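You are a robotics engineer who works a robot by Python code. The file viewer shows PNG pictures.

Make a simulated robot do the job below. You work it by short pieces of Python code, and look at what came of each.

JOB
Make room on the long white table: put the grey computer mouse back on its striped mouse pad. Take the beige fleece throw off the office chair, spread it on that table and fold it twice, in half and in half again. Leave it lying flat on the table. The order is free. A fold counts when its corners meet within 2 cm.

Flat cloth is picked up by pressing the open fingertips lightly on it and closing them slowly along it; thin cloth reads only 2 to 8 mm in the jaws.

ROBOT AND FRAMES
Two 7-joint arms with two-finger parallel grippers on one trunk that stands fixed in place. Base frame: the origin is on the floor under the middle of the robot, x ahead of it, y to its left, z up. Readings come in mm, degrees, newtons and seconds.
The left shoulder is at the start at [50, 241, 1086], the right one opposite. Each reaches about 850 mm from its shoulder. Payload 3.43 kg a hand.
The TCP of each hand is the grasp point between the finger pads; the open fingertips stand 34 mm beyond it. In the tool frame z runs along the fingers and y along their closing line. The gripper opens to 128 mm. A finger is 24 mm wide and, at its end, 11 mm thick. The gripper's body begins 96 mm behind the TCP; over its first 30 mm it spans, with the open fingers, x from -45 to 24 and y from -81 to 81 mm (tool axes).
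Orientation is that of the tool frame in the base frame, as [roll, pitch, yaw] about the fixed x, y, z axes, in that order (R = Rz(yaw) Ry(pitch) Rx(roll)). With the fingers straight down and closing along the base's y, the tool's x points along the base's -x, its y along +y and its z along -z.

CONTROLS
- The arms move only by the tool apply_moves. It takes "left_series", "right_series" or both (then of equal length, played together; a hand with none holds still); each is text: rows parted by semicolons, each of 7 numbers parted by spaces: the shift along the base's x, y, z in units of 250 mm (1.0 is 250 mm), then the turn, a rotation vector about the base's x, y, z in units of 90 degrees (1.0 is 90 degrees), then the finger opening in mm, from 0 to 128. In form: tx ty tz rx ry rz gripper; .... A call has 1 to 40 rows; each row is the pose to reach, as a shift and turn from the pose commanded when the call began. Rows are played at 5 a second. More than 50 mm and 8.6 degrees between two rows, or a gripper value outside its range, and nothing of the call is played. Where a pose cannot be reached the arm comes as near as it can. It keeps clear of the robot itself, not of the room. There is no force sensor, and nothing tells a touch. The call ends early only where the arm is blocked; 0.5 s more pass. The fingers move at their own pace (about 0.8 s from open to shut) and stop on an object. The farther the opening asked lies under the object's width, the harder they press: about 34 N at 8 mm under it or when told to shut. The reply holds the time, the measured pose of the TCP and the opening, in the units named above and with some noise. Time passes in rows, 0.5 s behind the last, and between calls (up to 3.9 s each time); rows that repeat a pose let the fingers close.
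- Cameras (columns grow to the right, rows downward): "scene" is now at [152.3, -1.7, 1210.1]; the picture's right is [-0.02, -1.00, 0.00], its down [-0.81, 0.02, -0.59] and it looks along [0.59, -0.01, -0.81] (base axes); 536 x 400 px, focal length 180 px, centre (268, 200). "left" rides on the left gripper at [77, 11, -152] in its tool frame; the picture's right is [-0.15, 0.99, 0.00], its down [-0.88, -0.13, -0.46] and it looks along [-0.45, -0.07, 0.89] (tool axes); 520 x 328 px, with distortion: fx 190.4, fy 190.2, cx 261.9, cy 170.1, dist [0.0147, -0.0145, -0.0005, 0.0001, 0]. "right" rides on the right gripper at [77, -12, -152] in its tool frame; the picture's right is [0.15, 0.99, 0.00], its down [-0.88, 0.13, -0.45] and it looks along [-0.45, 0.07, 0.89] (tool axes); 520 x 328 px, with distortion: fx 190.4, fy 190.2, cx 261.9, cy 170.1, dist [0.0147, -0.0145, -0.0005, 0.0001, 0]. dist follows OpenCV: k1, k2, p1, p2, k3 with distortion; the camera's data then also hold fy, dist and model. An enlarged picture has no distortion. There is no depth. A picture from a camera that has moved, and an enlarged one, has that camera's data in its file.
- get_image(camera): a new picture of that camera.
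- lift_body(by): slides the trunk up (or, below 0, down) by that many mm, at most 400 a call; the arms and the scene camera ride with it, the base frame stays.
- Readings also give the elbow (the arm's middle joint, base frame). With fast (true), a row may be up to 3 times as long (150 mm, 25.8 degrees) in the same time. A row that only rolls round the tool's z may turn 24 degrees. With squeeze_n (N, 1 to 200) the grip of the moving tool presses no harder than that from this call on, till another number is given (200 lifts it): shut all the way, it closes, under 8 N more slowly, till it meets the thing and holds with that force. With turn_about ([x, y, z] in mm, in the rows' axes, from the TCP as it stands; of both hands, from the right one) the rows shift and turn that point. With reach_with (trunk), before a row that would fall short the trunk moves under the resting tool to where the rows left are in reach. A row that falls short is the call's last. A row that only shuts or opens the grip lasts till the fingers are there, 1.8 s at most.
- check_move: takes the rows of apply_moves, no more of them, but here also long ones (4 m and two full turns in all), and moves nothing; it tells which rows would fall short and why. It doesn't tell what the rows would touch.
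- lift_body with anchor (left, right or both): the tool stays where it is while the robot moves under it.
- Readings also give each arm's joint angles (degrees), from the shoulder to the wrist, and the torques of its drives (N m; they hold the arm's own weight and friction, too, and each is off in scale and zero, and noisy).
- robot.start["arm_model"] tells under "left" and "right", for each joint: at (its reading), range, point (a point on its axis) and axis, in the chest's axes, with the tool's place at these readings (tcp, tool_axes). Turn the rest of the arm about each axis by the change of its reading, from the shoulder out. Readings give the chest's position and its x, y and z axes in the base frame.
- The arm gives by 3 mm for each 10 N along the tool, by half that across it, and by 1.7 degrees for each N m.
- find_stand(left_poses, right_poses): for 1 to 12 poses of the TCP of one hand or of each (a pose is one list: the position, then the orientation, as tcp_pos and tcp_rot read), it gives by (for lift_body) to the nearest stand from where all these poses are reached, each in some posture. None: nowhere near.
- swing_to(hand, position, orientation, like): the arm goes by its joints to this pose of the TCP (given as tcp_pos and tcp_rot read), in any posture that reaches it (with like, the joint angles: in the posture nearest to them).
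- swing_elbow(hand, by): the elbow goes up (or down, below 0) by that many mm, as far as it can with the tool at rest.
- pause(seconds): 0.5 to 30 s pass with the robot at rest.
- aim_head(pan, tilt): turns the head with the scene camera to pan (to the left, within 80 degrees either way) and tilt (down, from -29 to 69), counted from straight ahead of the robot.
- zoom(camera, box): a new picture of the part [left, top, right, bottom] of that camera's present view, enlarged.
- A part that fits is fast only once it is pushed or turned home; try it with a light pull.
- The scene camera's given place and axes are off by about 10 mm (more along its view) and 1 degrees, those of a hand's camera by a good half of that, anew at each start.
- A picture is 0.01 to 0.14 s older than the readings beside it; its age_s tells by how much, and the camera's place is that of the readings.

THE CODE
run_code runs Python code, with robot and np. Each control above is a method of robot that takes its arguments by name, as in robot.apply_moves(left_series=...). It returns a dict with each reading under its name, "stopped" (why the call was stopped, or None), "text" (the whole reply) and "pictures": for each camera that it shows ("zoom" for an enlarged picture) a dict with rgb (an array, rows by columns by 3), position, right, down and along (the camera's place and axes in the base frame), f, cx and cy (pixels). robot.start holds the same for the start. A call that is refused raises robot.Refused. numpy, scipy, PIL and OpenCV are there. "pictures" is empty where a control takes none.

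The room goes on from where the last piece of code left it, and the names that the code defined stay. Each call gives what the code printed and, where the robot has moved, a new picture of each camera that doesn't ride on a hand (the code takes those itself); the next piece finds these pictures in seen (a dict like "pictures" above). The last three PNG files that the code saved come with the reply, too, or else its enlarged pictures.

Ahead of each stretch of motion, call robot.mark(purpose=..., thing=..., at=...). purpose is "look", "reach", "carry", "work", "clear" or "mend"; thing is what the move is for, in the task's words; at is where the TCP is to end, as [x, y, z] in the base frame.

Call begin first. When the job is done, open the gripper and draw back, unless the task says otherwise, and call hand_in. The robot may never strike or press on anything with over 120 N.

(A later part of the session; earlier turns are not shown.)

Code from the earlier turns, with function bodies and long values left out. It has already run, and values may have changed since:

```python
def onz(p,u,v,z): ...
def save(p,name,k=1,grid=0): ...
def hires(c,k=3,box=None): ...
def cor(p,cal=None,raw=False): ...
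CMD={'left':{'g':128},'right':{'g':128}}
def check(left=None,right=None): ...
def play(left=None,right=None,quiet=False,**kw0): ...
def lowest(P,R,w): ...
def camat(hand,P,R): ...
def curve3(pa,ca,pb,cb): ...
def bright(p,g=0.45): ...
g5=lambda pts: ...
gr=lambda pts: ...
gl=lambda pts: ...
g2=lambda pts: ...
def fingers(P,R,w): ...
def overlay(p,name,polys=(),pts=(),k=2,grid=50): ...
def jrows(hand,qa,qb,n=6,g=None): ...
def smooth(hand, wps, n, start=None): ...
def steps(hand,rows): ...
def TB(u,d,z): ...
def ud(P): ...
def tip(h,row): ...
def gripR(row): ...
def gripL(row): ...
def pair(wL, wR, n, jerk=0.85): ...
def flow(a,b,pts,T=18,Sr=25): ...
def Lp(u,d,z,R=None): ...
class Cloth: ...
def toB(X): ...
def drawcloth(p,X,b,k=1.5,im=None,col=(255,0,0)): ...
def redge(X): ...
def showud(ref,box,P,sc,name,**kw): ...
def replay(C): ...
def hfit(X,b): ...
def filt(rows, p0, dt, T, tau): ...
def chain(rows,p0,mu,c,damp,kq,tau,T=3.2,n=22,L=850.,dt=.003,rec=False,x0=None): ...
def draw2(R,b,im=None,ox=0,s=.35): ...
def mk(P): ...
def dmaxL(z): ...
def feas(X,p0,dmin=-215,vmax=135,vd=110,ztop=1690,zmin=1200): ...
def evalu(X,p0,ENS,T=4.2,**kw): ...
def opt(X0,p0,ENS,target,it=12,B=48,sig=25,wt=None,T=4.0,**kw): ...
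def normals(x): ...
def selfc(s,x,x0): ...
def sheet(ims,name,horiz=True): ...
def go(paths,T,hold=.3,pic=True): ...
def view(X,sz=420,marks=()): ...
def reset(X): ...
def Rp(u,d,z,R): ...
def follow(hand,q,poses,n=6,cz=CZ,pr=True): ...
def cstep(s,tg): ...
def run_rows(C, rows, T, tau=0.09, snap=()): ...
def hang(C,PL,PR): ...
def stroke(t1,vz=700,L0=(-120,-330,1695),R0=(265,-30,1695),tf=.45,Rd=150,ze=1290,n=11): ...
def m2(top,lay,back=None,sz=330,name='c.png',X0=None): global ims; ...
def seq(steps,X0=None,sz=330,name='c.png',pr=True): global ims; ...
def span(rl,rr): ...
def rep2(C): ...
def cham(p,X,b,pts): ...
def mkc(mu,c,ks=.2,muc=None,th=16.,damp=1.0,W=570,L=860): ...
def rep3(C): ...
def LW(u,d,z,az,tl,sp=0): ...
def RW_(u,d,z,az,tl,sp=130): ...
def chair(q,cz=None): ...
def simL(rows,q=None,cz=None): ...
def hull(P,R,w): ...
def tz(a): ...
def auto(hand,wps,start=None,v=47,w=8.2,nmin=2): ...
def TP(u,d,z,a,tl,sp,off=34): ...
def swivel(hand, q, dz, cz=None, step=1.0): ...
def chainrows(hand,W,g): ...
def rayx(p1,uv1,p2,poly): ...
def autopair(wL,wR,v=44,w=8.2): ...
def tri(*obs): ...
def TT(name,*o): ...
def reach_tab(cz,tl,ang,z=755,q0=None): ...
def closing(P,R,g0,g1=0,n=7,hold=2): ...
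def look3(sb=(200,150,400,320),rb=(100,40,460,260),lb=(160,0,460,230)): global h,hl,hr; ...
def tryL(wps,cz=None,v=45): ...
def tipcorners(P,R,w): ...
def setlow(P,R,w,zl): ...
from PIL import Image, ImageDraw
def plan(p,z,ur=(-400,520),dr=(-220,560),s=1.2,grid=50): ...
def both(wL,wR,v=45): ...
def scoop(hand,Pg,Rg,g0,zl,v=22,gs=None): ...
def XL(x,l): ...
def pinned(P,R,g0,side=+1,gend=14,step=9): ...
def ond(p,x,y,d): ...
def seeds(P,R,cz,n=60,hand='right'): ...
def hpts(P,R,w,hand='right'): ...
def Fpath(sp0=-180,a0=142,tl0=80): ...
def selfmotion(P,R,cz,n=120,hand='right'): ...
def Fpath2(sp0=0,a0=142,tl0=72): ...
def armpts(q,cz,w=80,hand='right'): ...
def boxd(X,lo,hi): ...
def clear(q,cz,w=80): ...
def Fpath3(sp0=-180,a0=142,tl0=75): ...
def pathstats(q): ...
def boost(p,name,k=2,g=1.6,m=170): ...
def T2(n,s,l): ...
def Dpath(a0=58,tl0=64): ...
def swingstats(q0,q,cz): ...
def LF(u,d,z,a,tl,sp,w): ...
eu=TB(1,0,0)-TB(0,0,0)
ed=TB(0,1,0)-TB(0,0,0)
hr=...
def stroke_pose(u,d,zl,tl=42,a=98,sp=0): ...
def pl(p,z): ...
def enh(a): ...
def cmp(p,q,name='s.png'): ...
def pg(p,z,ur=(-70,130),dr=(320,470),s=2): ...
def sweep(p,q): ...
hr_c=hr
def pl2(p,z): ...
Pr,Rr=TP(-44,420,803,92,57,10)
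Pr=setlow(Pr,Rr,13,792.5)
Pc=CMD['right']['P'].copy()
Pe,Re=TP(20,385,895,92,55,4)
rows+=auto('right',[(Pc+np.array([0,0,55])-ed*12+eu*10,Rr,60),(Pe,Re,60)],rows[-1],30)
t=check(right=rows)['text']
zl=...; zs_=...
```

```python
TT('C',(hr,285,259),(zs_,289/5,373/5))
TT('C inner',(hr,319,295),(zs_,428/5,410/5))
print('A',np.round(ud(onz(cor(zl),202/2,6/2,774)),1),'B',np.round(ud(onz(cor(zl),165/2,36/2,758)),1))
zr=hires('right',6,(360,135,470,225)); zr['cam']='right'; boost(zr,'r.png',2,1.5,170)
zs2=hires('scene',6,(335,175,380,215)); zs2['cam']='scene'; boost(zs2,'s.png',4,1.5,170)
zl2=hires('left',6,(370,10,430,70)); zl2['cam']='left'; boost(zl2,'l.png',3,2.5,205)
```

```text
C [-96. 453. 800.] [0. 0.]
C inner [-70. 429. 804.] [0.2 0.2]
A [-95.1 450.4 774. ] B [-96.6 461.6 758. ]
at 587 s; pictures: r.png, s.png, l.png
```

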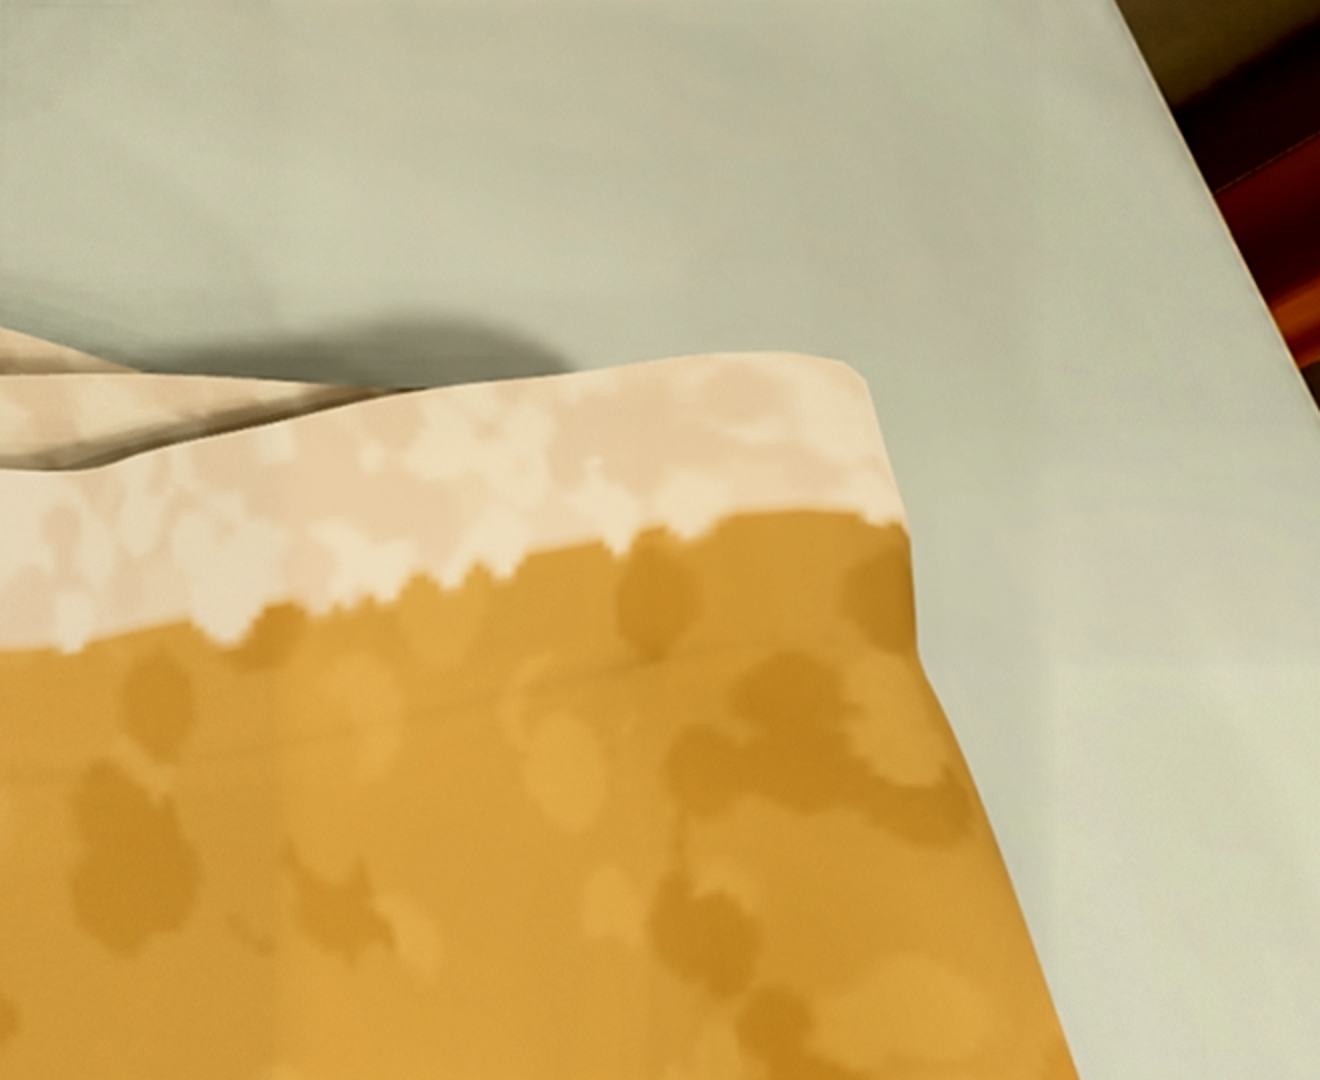

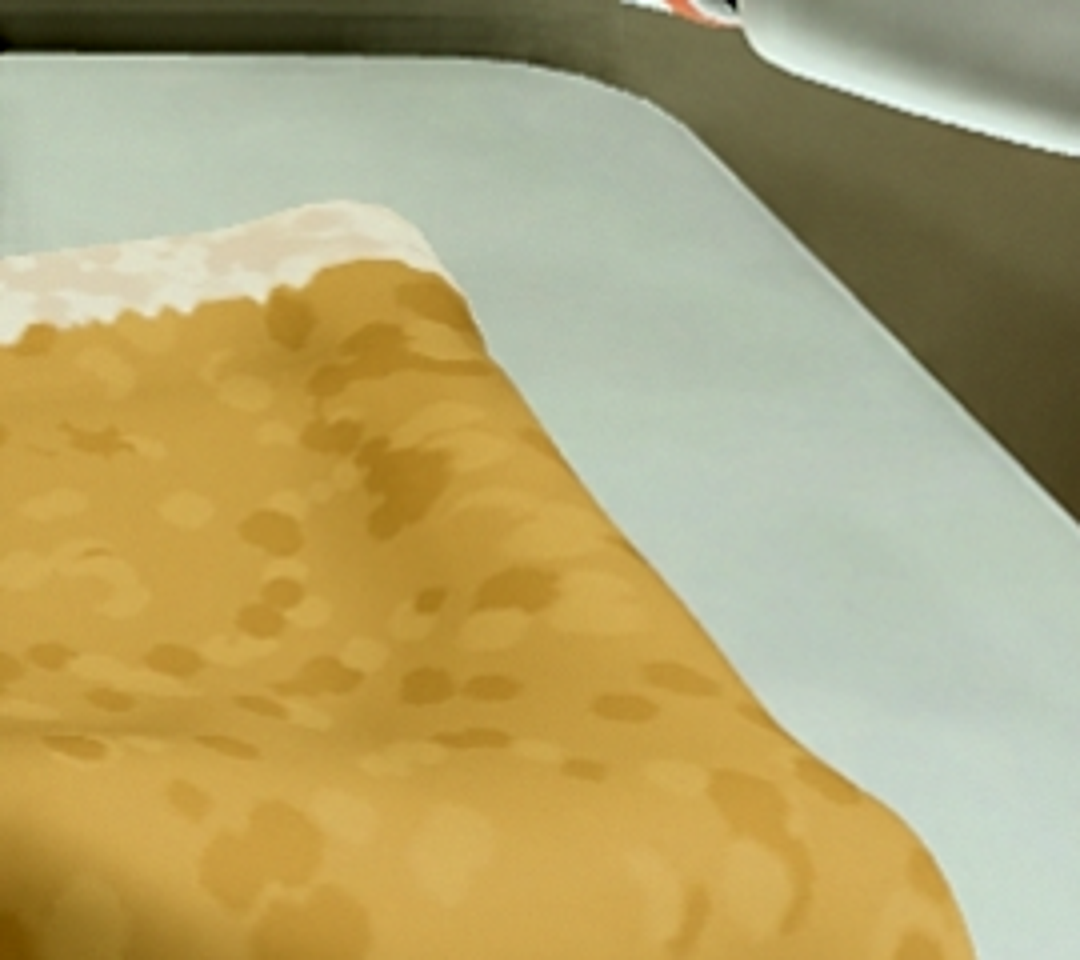

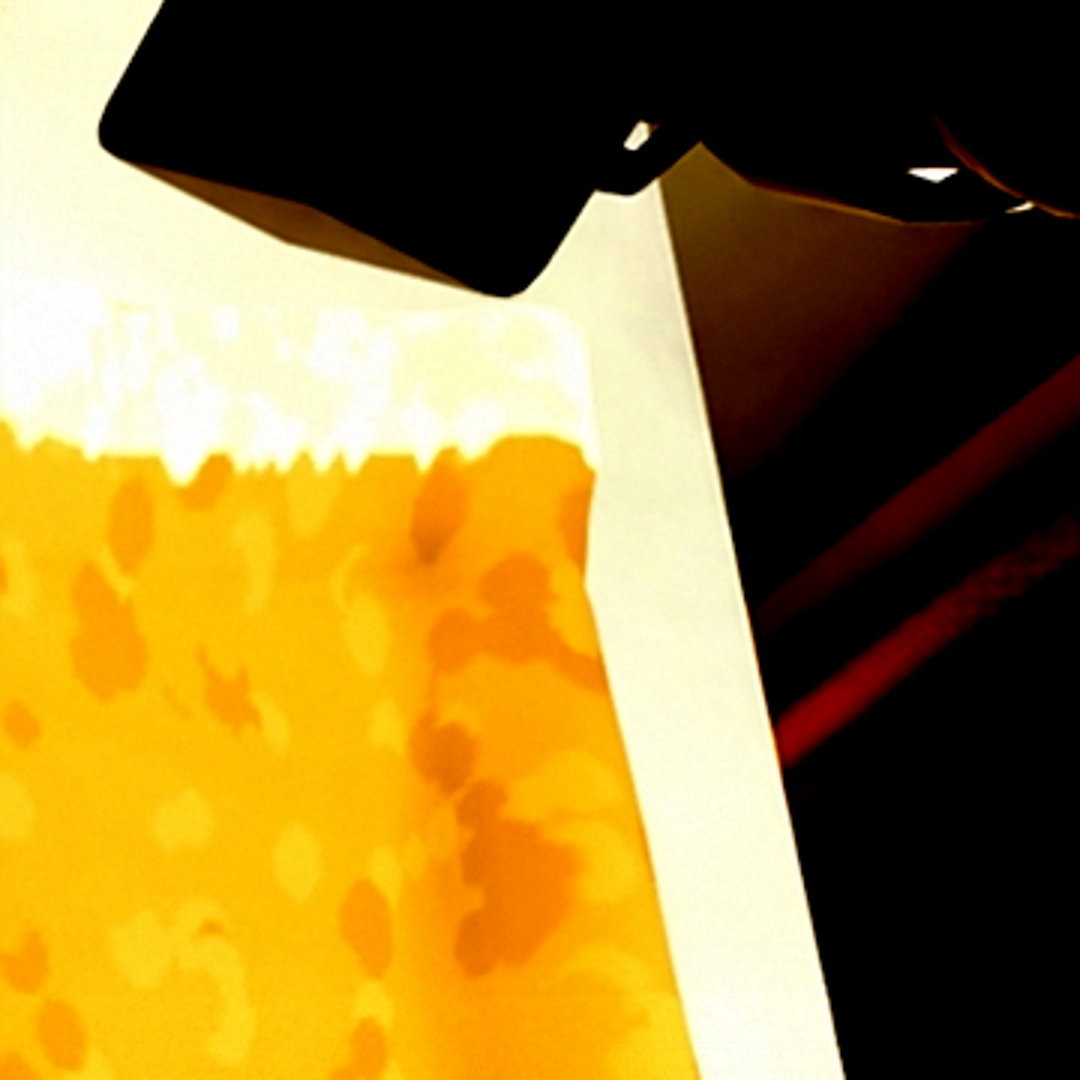

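```python
def camat(P,R): return np.round(ud(P+R@np.array([77,-12,-152])))
for cand in ((365,400,860,88,52,13),(375,405,850,92,55,15),(380,410,845,95,55,20),(370,415,850,85,55,20)):
    P,R=TP(*cand)
    rows=auto('right',[TP(200,385,900,88,54,8)+(60,),(P,R,60)],None,45)
    t=check(right=rows)['text']
    print(cand,camat(P,R),len(rows),t[:200].replace('\n',' '))
TT('F top',(zr,770/2,352/2),(zs2,340/4,201/4))
TT('F spot',(zr,658/2,592/2),(zs2,290/4,316/4))
TT('F spot',(zr,658/2,592/2),(zl2,440/3,510/3))
TT('F tip',(zr,866/2,378/2),(zs2,425/4,235/4))
TT('F tip',(zr,866/2,378/2),(zl2,584/3,330/3))
```

```text
check 15 : right hand would fall short: row 14, 15 (row 14: joint 7 at its end (1 is at the shoulder); short by 8.0 mm and 0.0 degrees; another posture of the arm reaches the last pose; with reach_with the robot looks for a place from which the rows are in reach)
(365, 400, 860, 88, 52, 13) [ 367.  301. 1036.] 15 right hand would fall short: row 14, 15 (row 14: joint 7 at its end (1 is at the shoulder); short by 8.0 mm and 0.0 degrees; another posture of the arm reaches the last pose; with reach_with the robot
check 16 : right hand would fall short: row 13, 14, 15, 16 (row 13: joint 7 at its end (1 is at the shoulder); short by 17.0 mm and 1.0 degrees; no clear posture reaches the last pose from here; with reach_with the robot looks for a place from which the rows are in reach)
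(375, 405, 850, 92, 55, 15) [ 387.  297. 1020.] 16 right hand would fall short: row 13, 14, 15, 16 (row 13: joint 7 at its end (1 is at the shoulder); short by 17.0 mm and 1.0 degrees; no clear posture reaches the last pose from here; with reach_with 
check 16 : right hand would fall short: row 12, 13, 14, 15, 16 (row 12: joint 7 at its end (1 is at the shoulder); short by 18.0 mm and 1.0 degrees; no clear posture reaches the last pose from here; with reach_with the robot looks for a place from which the rows are in reach)
(380, 410, 845, 95, 55, 20) [ 404.  303. 1014.] 16 right hand would fall short: row 12, 13, 14, 15, 16 (row 12: joint 7 at its end (1 is at the shoulder); short by 18.0 mm and 1.0 degrees; no clear posture reaches the last pose from here; with reach_w
check 15 : right hand would fall short: row 15 (row 15: joint 7 at its end (1 is at the shoulder); short by 5.0 mm and 0.0 degrees; another posture of the arm reaches the last pose; with reach_with the robot looks for a place from which the rows are in reach)
(370, 415, 850, 85, 55, 20) [ 376.  306. 1019.] 15 right hand would fall short: row 15 (row 15: joint 7 at its end (1 is at the shoulder); short by 5.0 mm and 0.0 degrees; another posture of the arm reaches the last pose; with reach_with the robot loo
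F top [295. 455. 808.] [0.8 0.8]
F spot [276. 421. 797.] [0.2 0.2]
F spot [276. 421. 797.] [0.5 0.5]
F tip [316. 458. 799.] [0.3 0.3]
F tip [301. 450. 812.] [1.4 1.4]
at 587 s; pictures: scene
```

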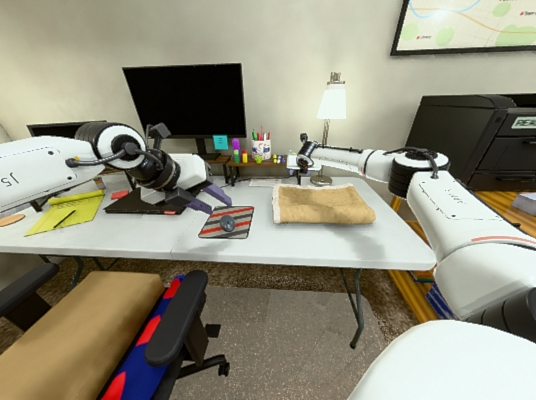

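```python
for cand in ((380,405,855,75,52,13),(390,410,850,78,52,25),(400,410,850,72,50,20),(385,395,850,80,48,25),(410,410,850,70,52,35)):
    P,R=TP(*cand)
    rows=auto('right',[TP(210,385,900,82,54,10)+(60,),(P,R,60)],None,45)
    t=check(right=rows)['text']
    print(cand,camat(P,R),len(rows),t[:160].replace('\n',' '))
```

```text
check 16 : every row is in reach
(380, 405, 855, 75, 52, 13) [ 360.  308. 1031.] 16 every row is in reach
check 16 : right hand would fall short: row 15, 16 (row 15: the arm is stretched; short by 5.0 mm and 0.0 degrees; no clear posture reaches the last pose from here; with reach_with the robot looks for a place from which the rows are in reach)
(390, 410, 850, 78, 52, 25) [ 390.  307. 1024.] 16 right hand would fall short: row 15, 16 (row 15: the arm is stretched; short by 5.0 mm and 0.0 degrees; no clear posture reaches the last pose from here; with r
check 16 : right hand would fall short: row 14, 15, 16 (row 14: the arm is stretched; short by 11.0 mm and 1.0 degrees; no clear posture reaches the last pose from here; with reach_with the robot looks for a place from which the rows are in reach)
(400, 410, 850, 72, 50, 20) [ 385.  317. 1028.] 16 right hand would fall short: row 14, 15, 16 (row 14: the arm is stretched; short by 11.0 mm and 1.0 degrees; no clear posture reaches the last pose from here; w
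check 16 : every row is in reach
(385, 395, 850, 80, 48, 25) [ 391.  304. 1030.] 16 every row is in reach
check 16 : right hand would fall short: row 14, 15, 16 (row 14: the arm is stretched; short by 6.0 mm and 1.0 degrees; no clear posture reaches the last pose from here; with reach_with the robot looks for a place from which the rows are in reach)
(410, 410, 850, 70, 52, 35) [ 407.  301. 1020.] 16 right hand would fall short: row 14, 15, 16 (row 14: the arm is stretched; short by 6.0 mm and 1.0 degrees; no clear posture reaches the last pose from here; wi
at 587 s; pictures: scene
```

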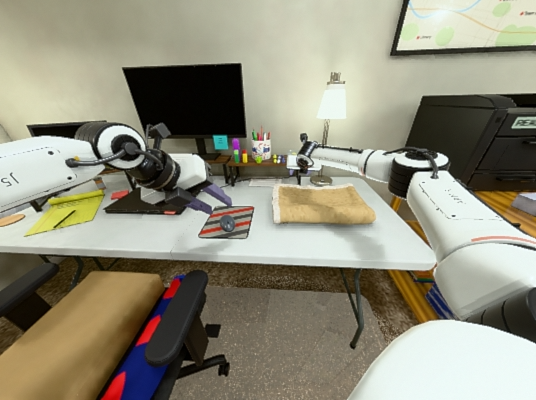

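```python
P,R=TP(385,395,850,80,48,25)
rows=auto('right',[TP(210,385,900,82,54,10)+(60,),(P,R,60)],None,45)
robot.mark(purpose='reach',thing='beige fleece throw',at=[float(x) for x in P])
play(right=rows)
look3((245,160,415,290),(100,40,420,260),(240,0,440,190))
```

```text
!! right off by [-0.6  3.6 -2.2] 0.6
right [ 404.2 -939.5  870.6] [-154.4  -42.8  -90. ] w 60.1 q [  88.   72.  -94.   14.   99.  -40. -160.] el [ 162. -532. 1034.]
chest 1040.1 t 590.6
at 591 s; pictures: scene, r.png, s.png, l.png
```

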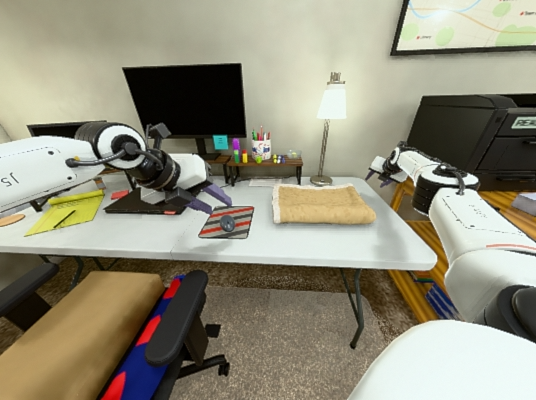

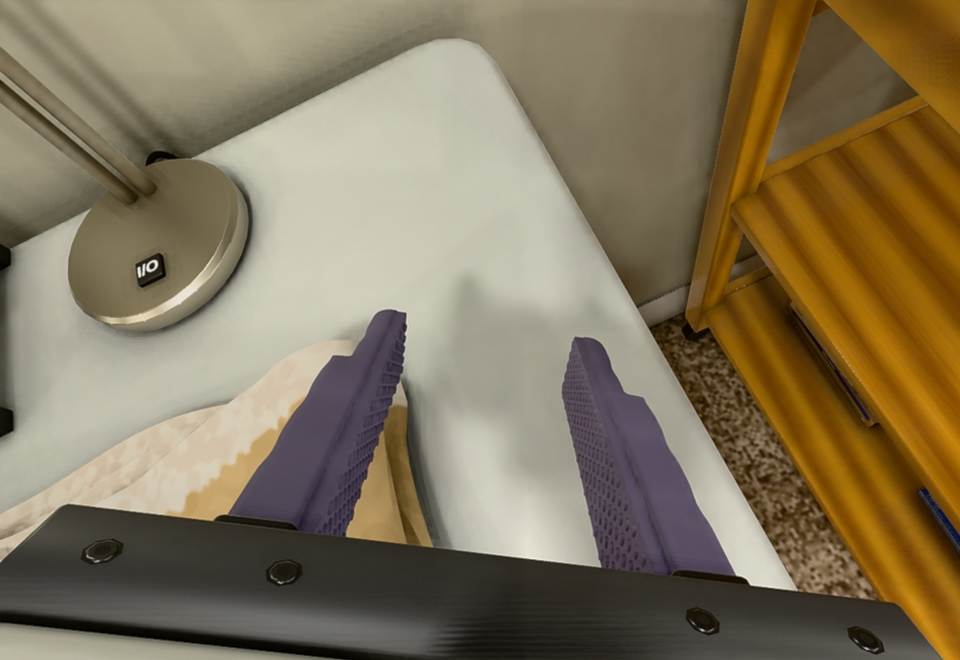

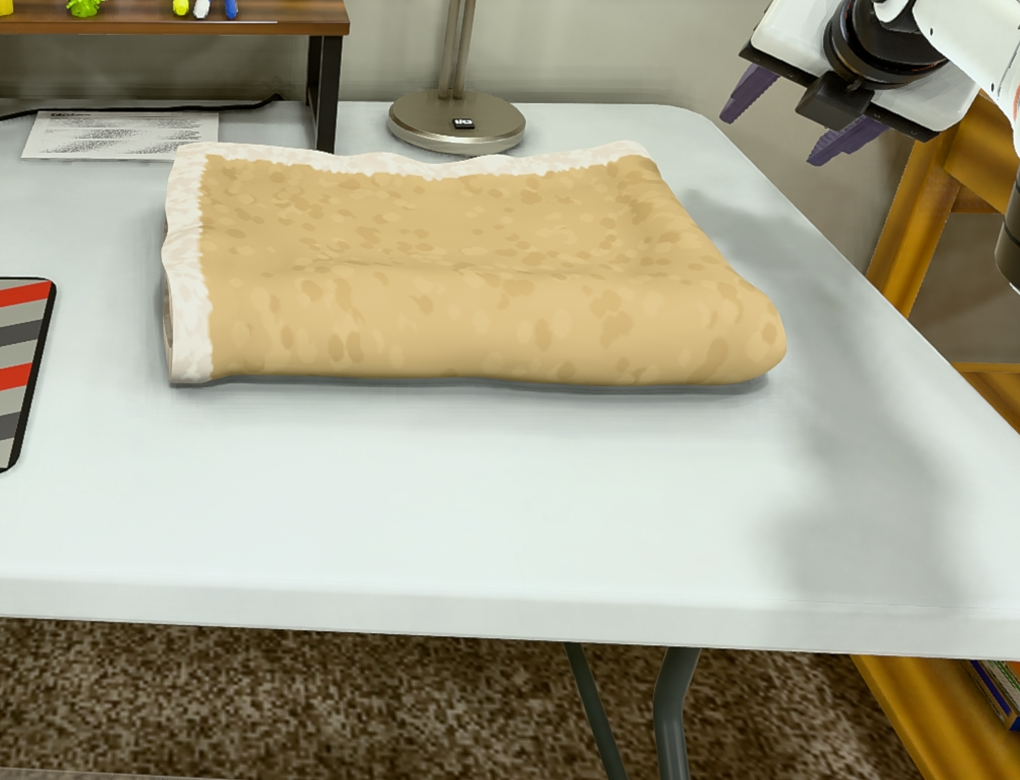

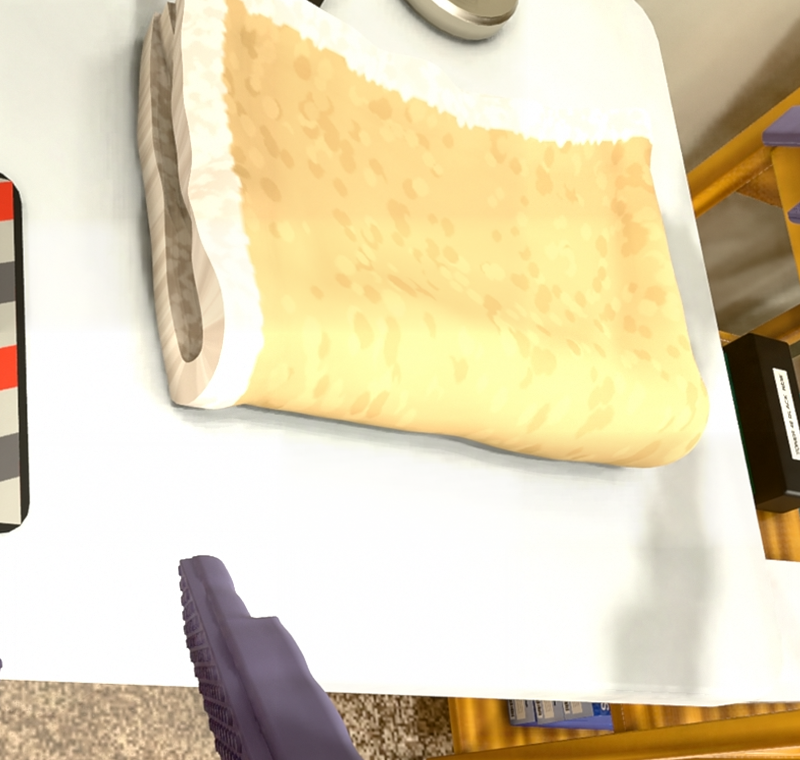

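```python
robot.mark(purpose='look',thing='beige fleece throw',at=[float(x) for x in P])
play(right=[(P,R,116.)])
hr=hires('right',3,(100,40,420,260)); hr['cam']='right'; save(hr,'r2.png',1,False)
zr=hires('right',6,(175,130,275,230)); zr['cam']='right'; boost(zr,'r.png',2,1.6,150)
```

```text
!! right off by [-0.5  3.6 -2.1] 0.6
right [ 404.3 -939.5  870.7] [-154.4  -42.8  -90. ] w 116.3 q [  88.   72.  -94.   14.   99.  -40. -160.] el [ 162. -532. 1034.]
chest 1040.1 t 591.7
at 592 s; pictures: scene, r2.png, r.png
```

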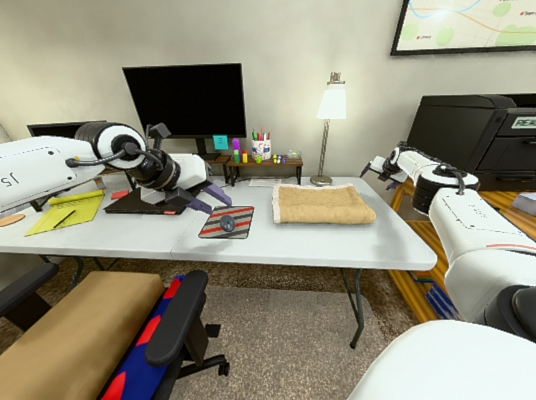

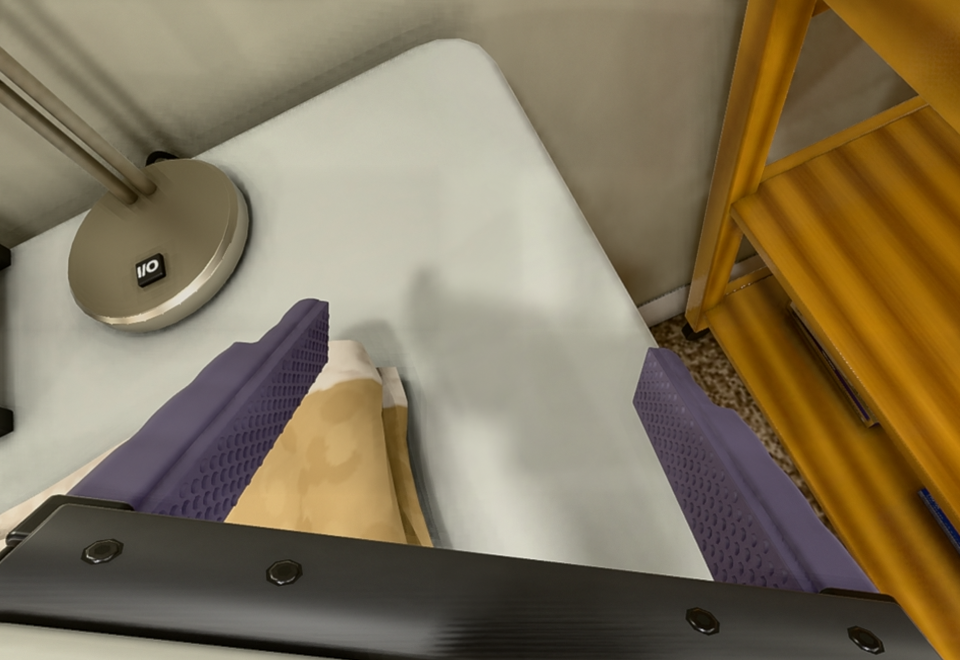

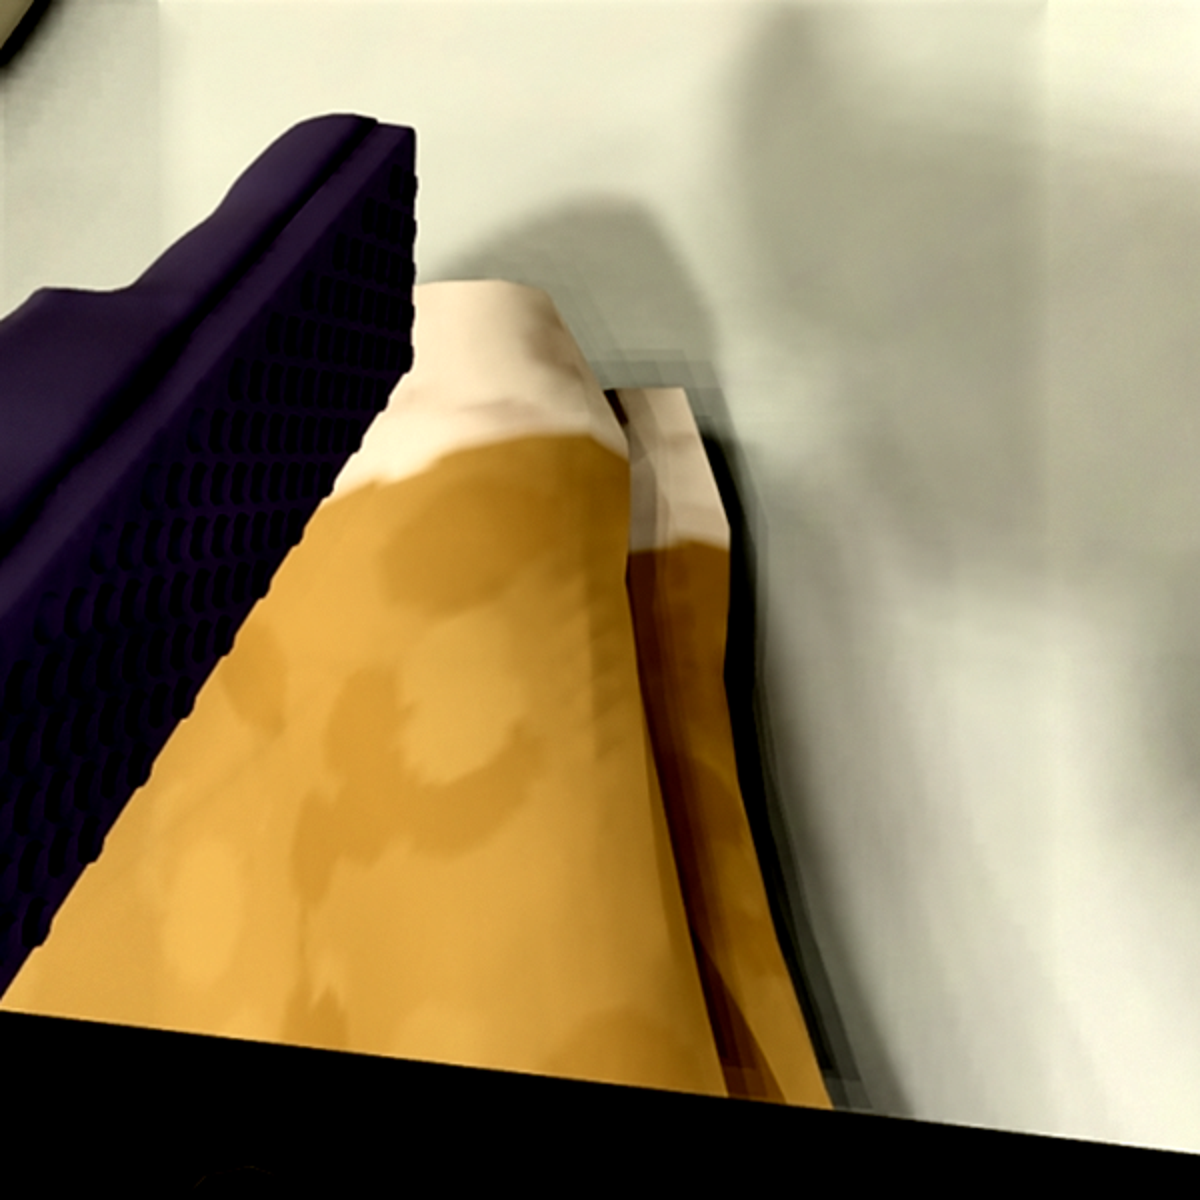

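```python
TT('upper spot',(zr,470/2,535/2),(zs2,440/4,300/4))
TT('upper spot2',(zr,470/2,690/2),(zs2,455/4,335/4))
TT('upper hem boundary',(zr,500/2,440/2),(zs2,440/4,272/4))
for nm,(u,v),zz in (('up apex hemline',(630,458),(783,790,797)),('up facet hemline',(590,434),(792,798,804)),('up far edge',(548,295),(792,798,804)),('up far edge top',(498,280),(800,806)),
                    ('lo apex hemline',(730,548),(748,754,760)),('lo facet hemline',(680,538),(760,766,772)),('lo far edge',(683,388),(754,760,766)),('lo far edge top',(620,388),(766,772,778))):
    print(nm,[np.round(ud(onz(cor(zr),u/2,v/2,z))).astype(int).tolist() for z in zz])
print('cam',np.round(ud(cor(zr)['position'])))
z=hires('right',6,(215,150,245,185)); z['cam']='right'; boost(z,'r.png',6,1.8,150)
```

```text
upper spot [308. 424. 799.] [0.4 0.4]
upper spot2 [304. 404. 801.] [0. 0.]
upper hem boundary [314. 436. 799.] [2.2 2.2]
up apex hemline [[326, 433, 783], [328, 430, 790], [330, 426, 797]]
up facet hemline [[324, 434, 792], [326, 431, 798], [328, 427, 804]]
up far edge [[325, 455, 792], [326, 451, 798], [328, 447, 804]]
up far edge top [[321, 455, 800], [323, 451, 806]]
lo apex hemline [[326, 433, 748], [328, 430, 754], [329, 427, 760]]
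lo facet hemline [[323, 431, 760], [324, 429, 766], [326, 426, 772]]
lo far edge [[329, 456, 754], [330, 453, 760], [332, 449, 766]]
lo far edge top [[323, 453, 766], [325, 450, 772], [326, 446, 778]]
cam [ 394.  295. 1038.]
at 592 s; pictures: r.png
```

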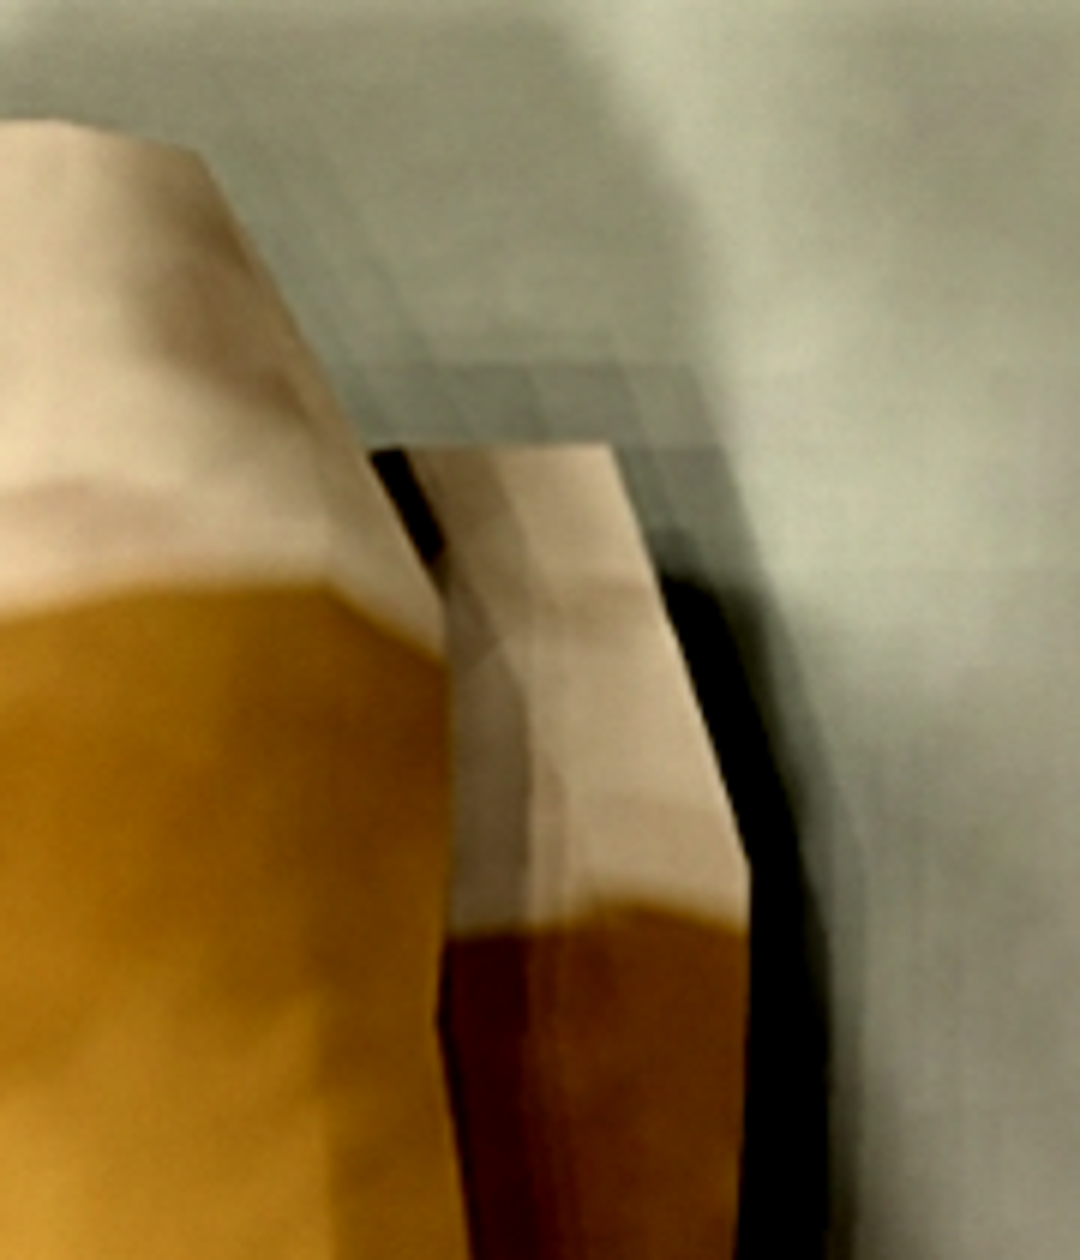

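```python
Pe,Re=TP(330,150,1000,85,42,5)
rr=auto('right',[TP(372,300,915,81,46,17)+(110,),(Pe,Re,100)],None,42)
PL=CMD['left']['P']+np.array([0,0,90])-eu*25; RL=CMD['left']['R']
n=len(rr); P0L=CMD['left']['P'].copy(); g0L=CMD['left']['g']
s=[(1-np.cos(np.pi*k/n))/2 for k in range(1,n+1)]
ll=[(P0L+(PL-P0L)*f,RL,g0L+(100-g0L)*f) for f in s]
t=check(left=ll,right=rr)['text'];print(n,t[:400])
if 'fall short' not in t:
    robot.mark(purpose='clear',thing='beige fleece throw',at=[float(x) for x in Pe])
    play(left=ll,right=rr)
    look3((180,150,415,290),(100,20,420,260),(220,0,440,200))
```

```text
check 13 : every row is in reach
13 every row is in reach
left [ 559.9 -192.9 1069.3] [151.9 -32.7 -23.5] w 99.9 q [112.  -6. -85.  49. -67.  65.  26.] el [ 335.  186. 1159.]
right [ 269.9 -736.1 1024.7] [-175.2  -42.   -57.1] w 99.7 q [ 109.  114.  -70.  100.   66.  -92. -148.] el [ -51. -533. 1014.]
chest 1040.3 t 594.7
at 595 s; pictures: scene, r.png, s.png, l.png
```

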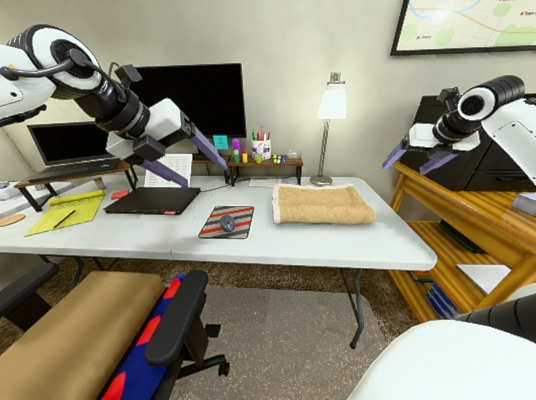

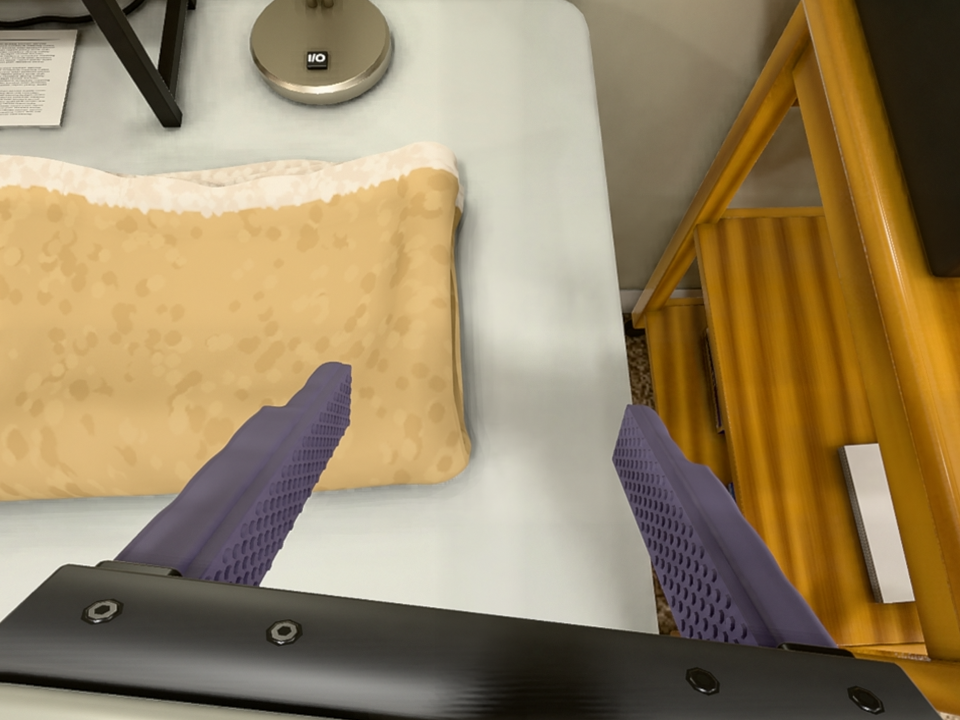

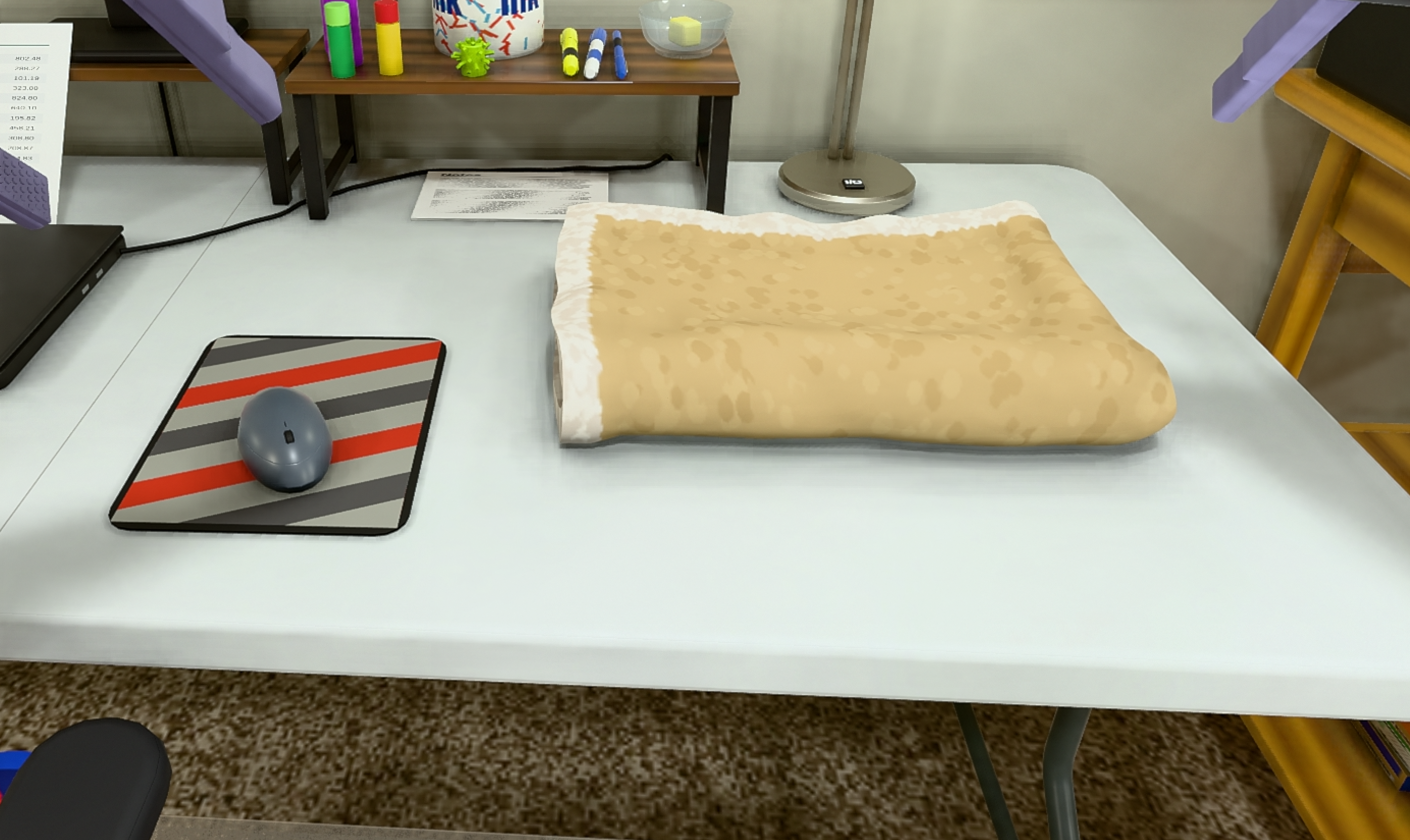

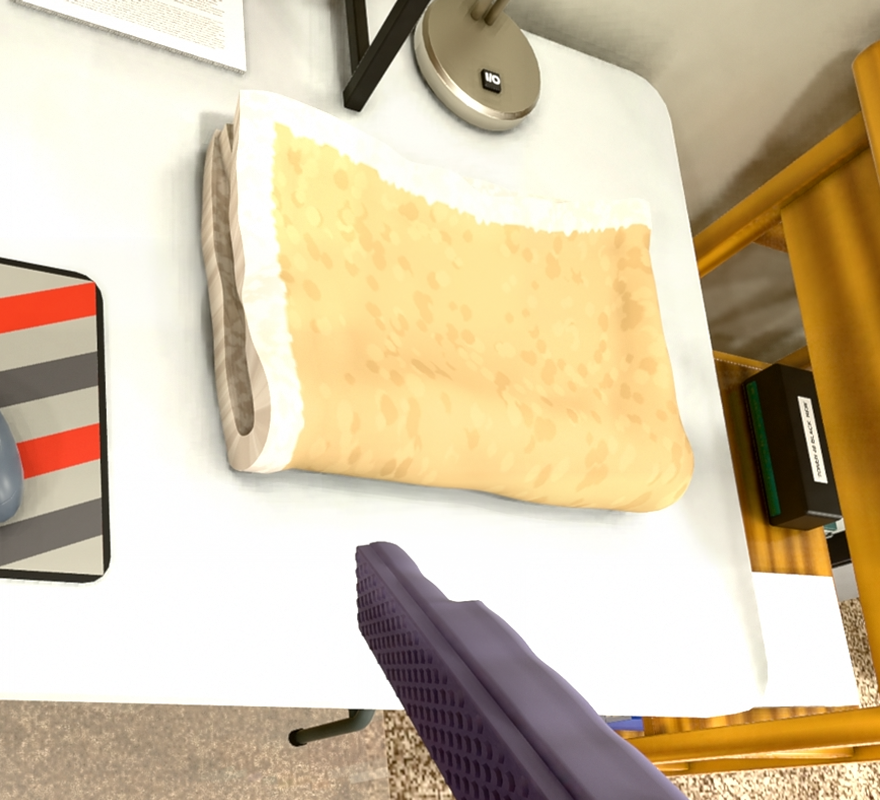

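```python
zl=hires('left',6,(262,15,302,55)); zl['cam']='left'; boost(zl,'l.png',5,1.5,170)
zr2=hires('right',6,(230,55,275,110)); zr2['cam']='right'; boost(zr2,'r.png',4,1.6,160)
print(robot.start['pictures'].keys())
s0=robot.start['pictures']['scene']; s1=robot.get_image(camera='scene')['pictures']['scene']
print(np.round(s0['position']),np.round(s0['along'],2),np.round(s1['position']),np.round(s1['along'],2))
s0=dict(s0);s0['cam']='scene';s1=dict(s1);s1['cam']='scene'
a=plan(s0,742,(-1100,520),(-100,780),0.8,0);b=plan(s1,742,(-1100,520),(-100,780),0.8,0)
Image.fromarray(np.vstack([np.array(a),np.array(b)])).save('s.png')
```

```text
dict_keys(['scene', 'right', 'left'])
[ 152.   -2. 1210.] [ 0.59 -0.01 -0.81] [ 147.  -69. 1203.] [ 0.64 -0.58 -0.5 ]
at 595 s; pictures: l.png, r.png, s.png
```

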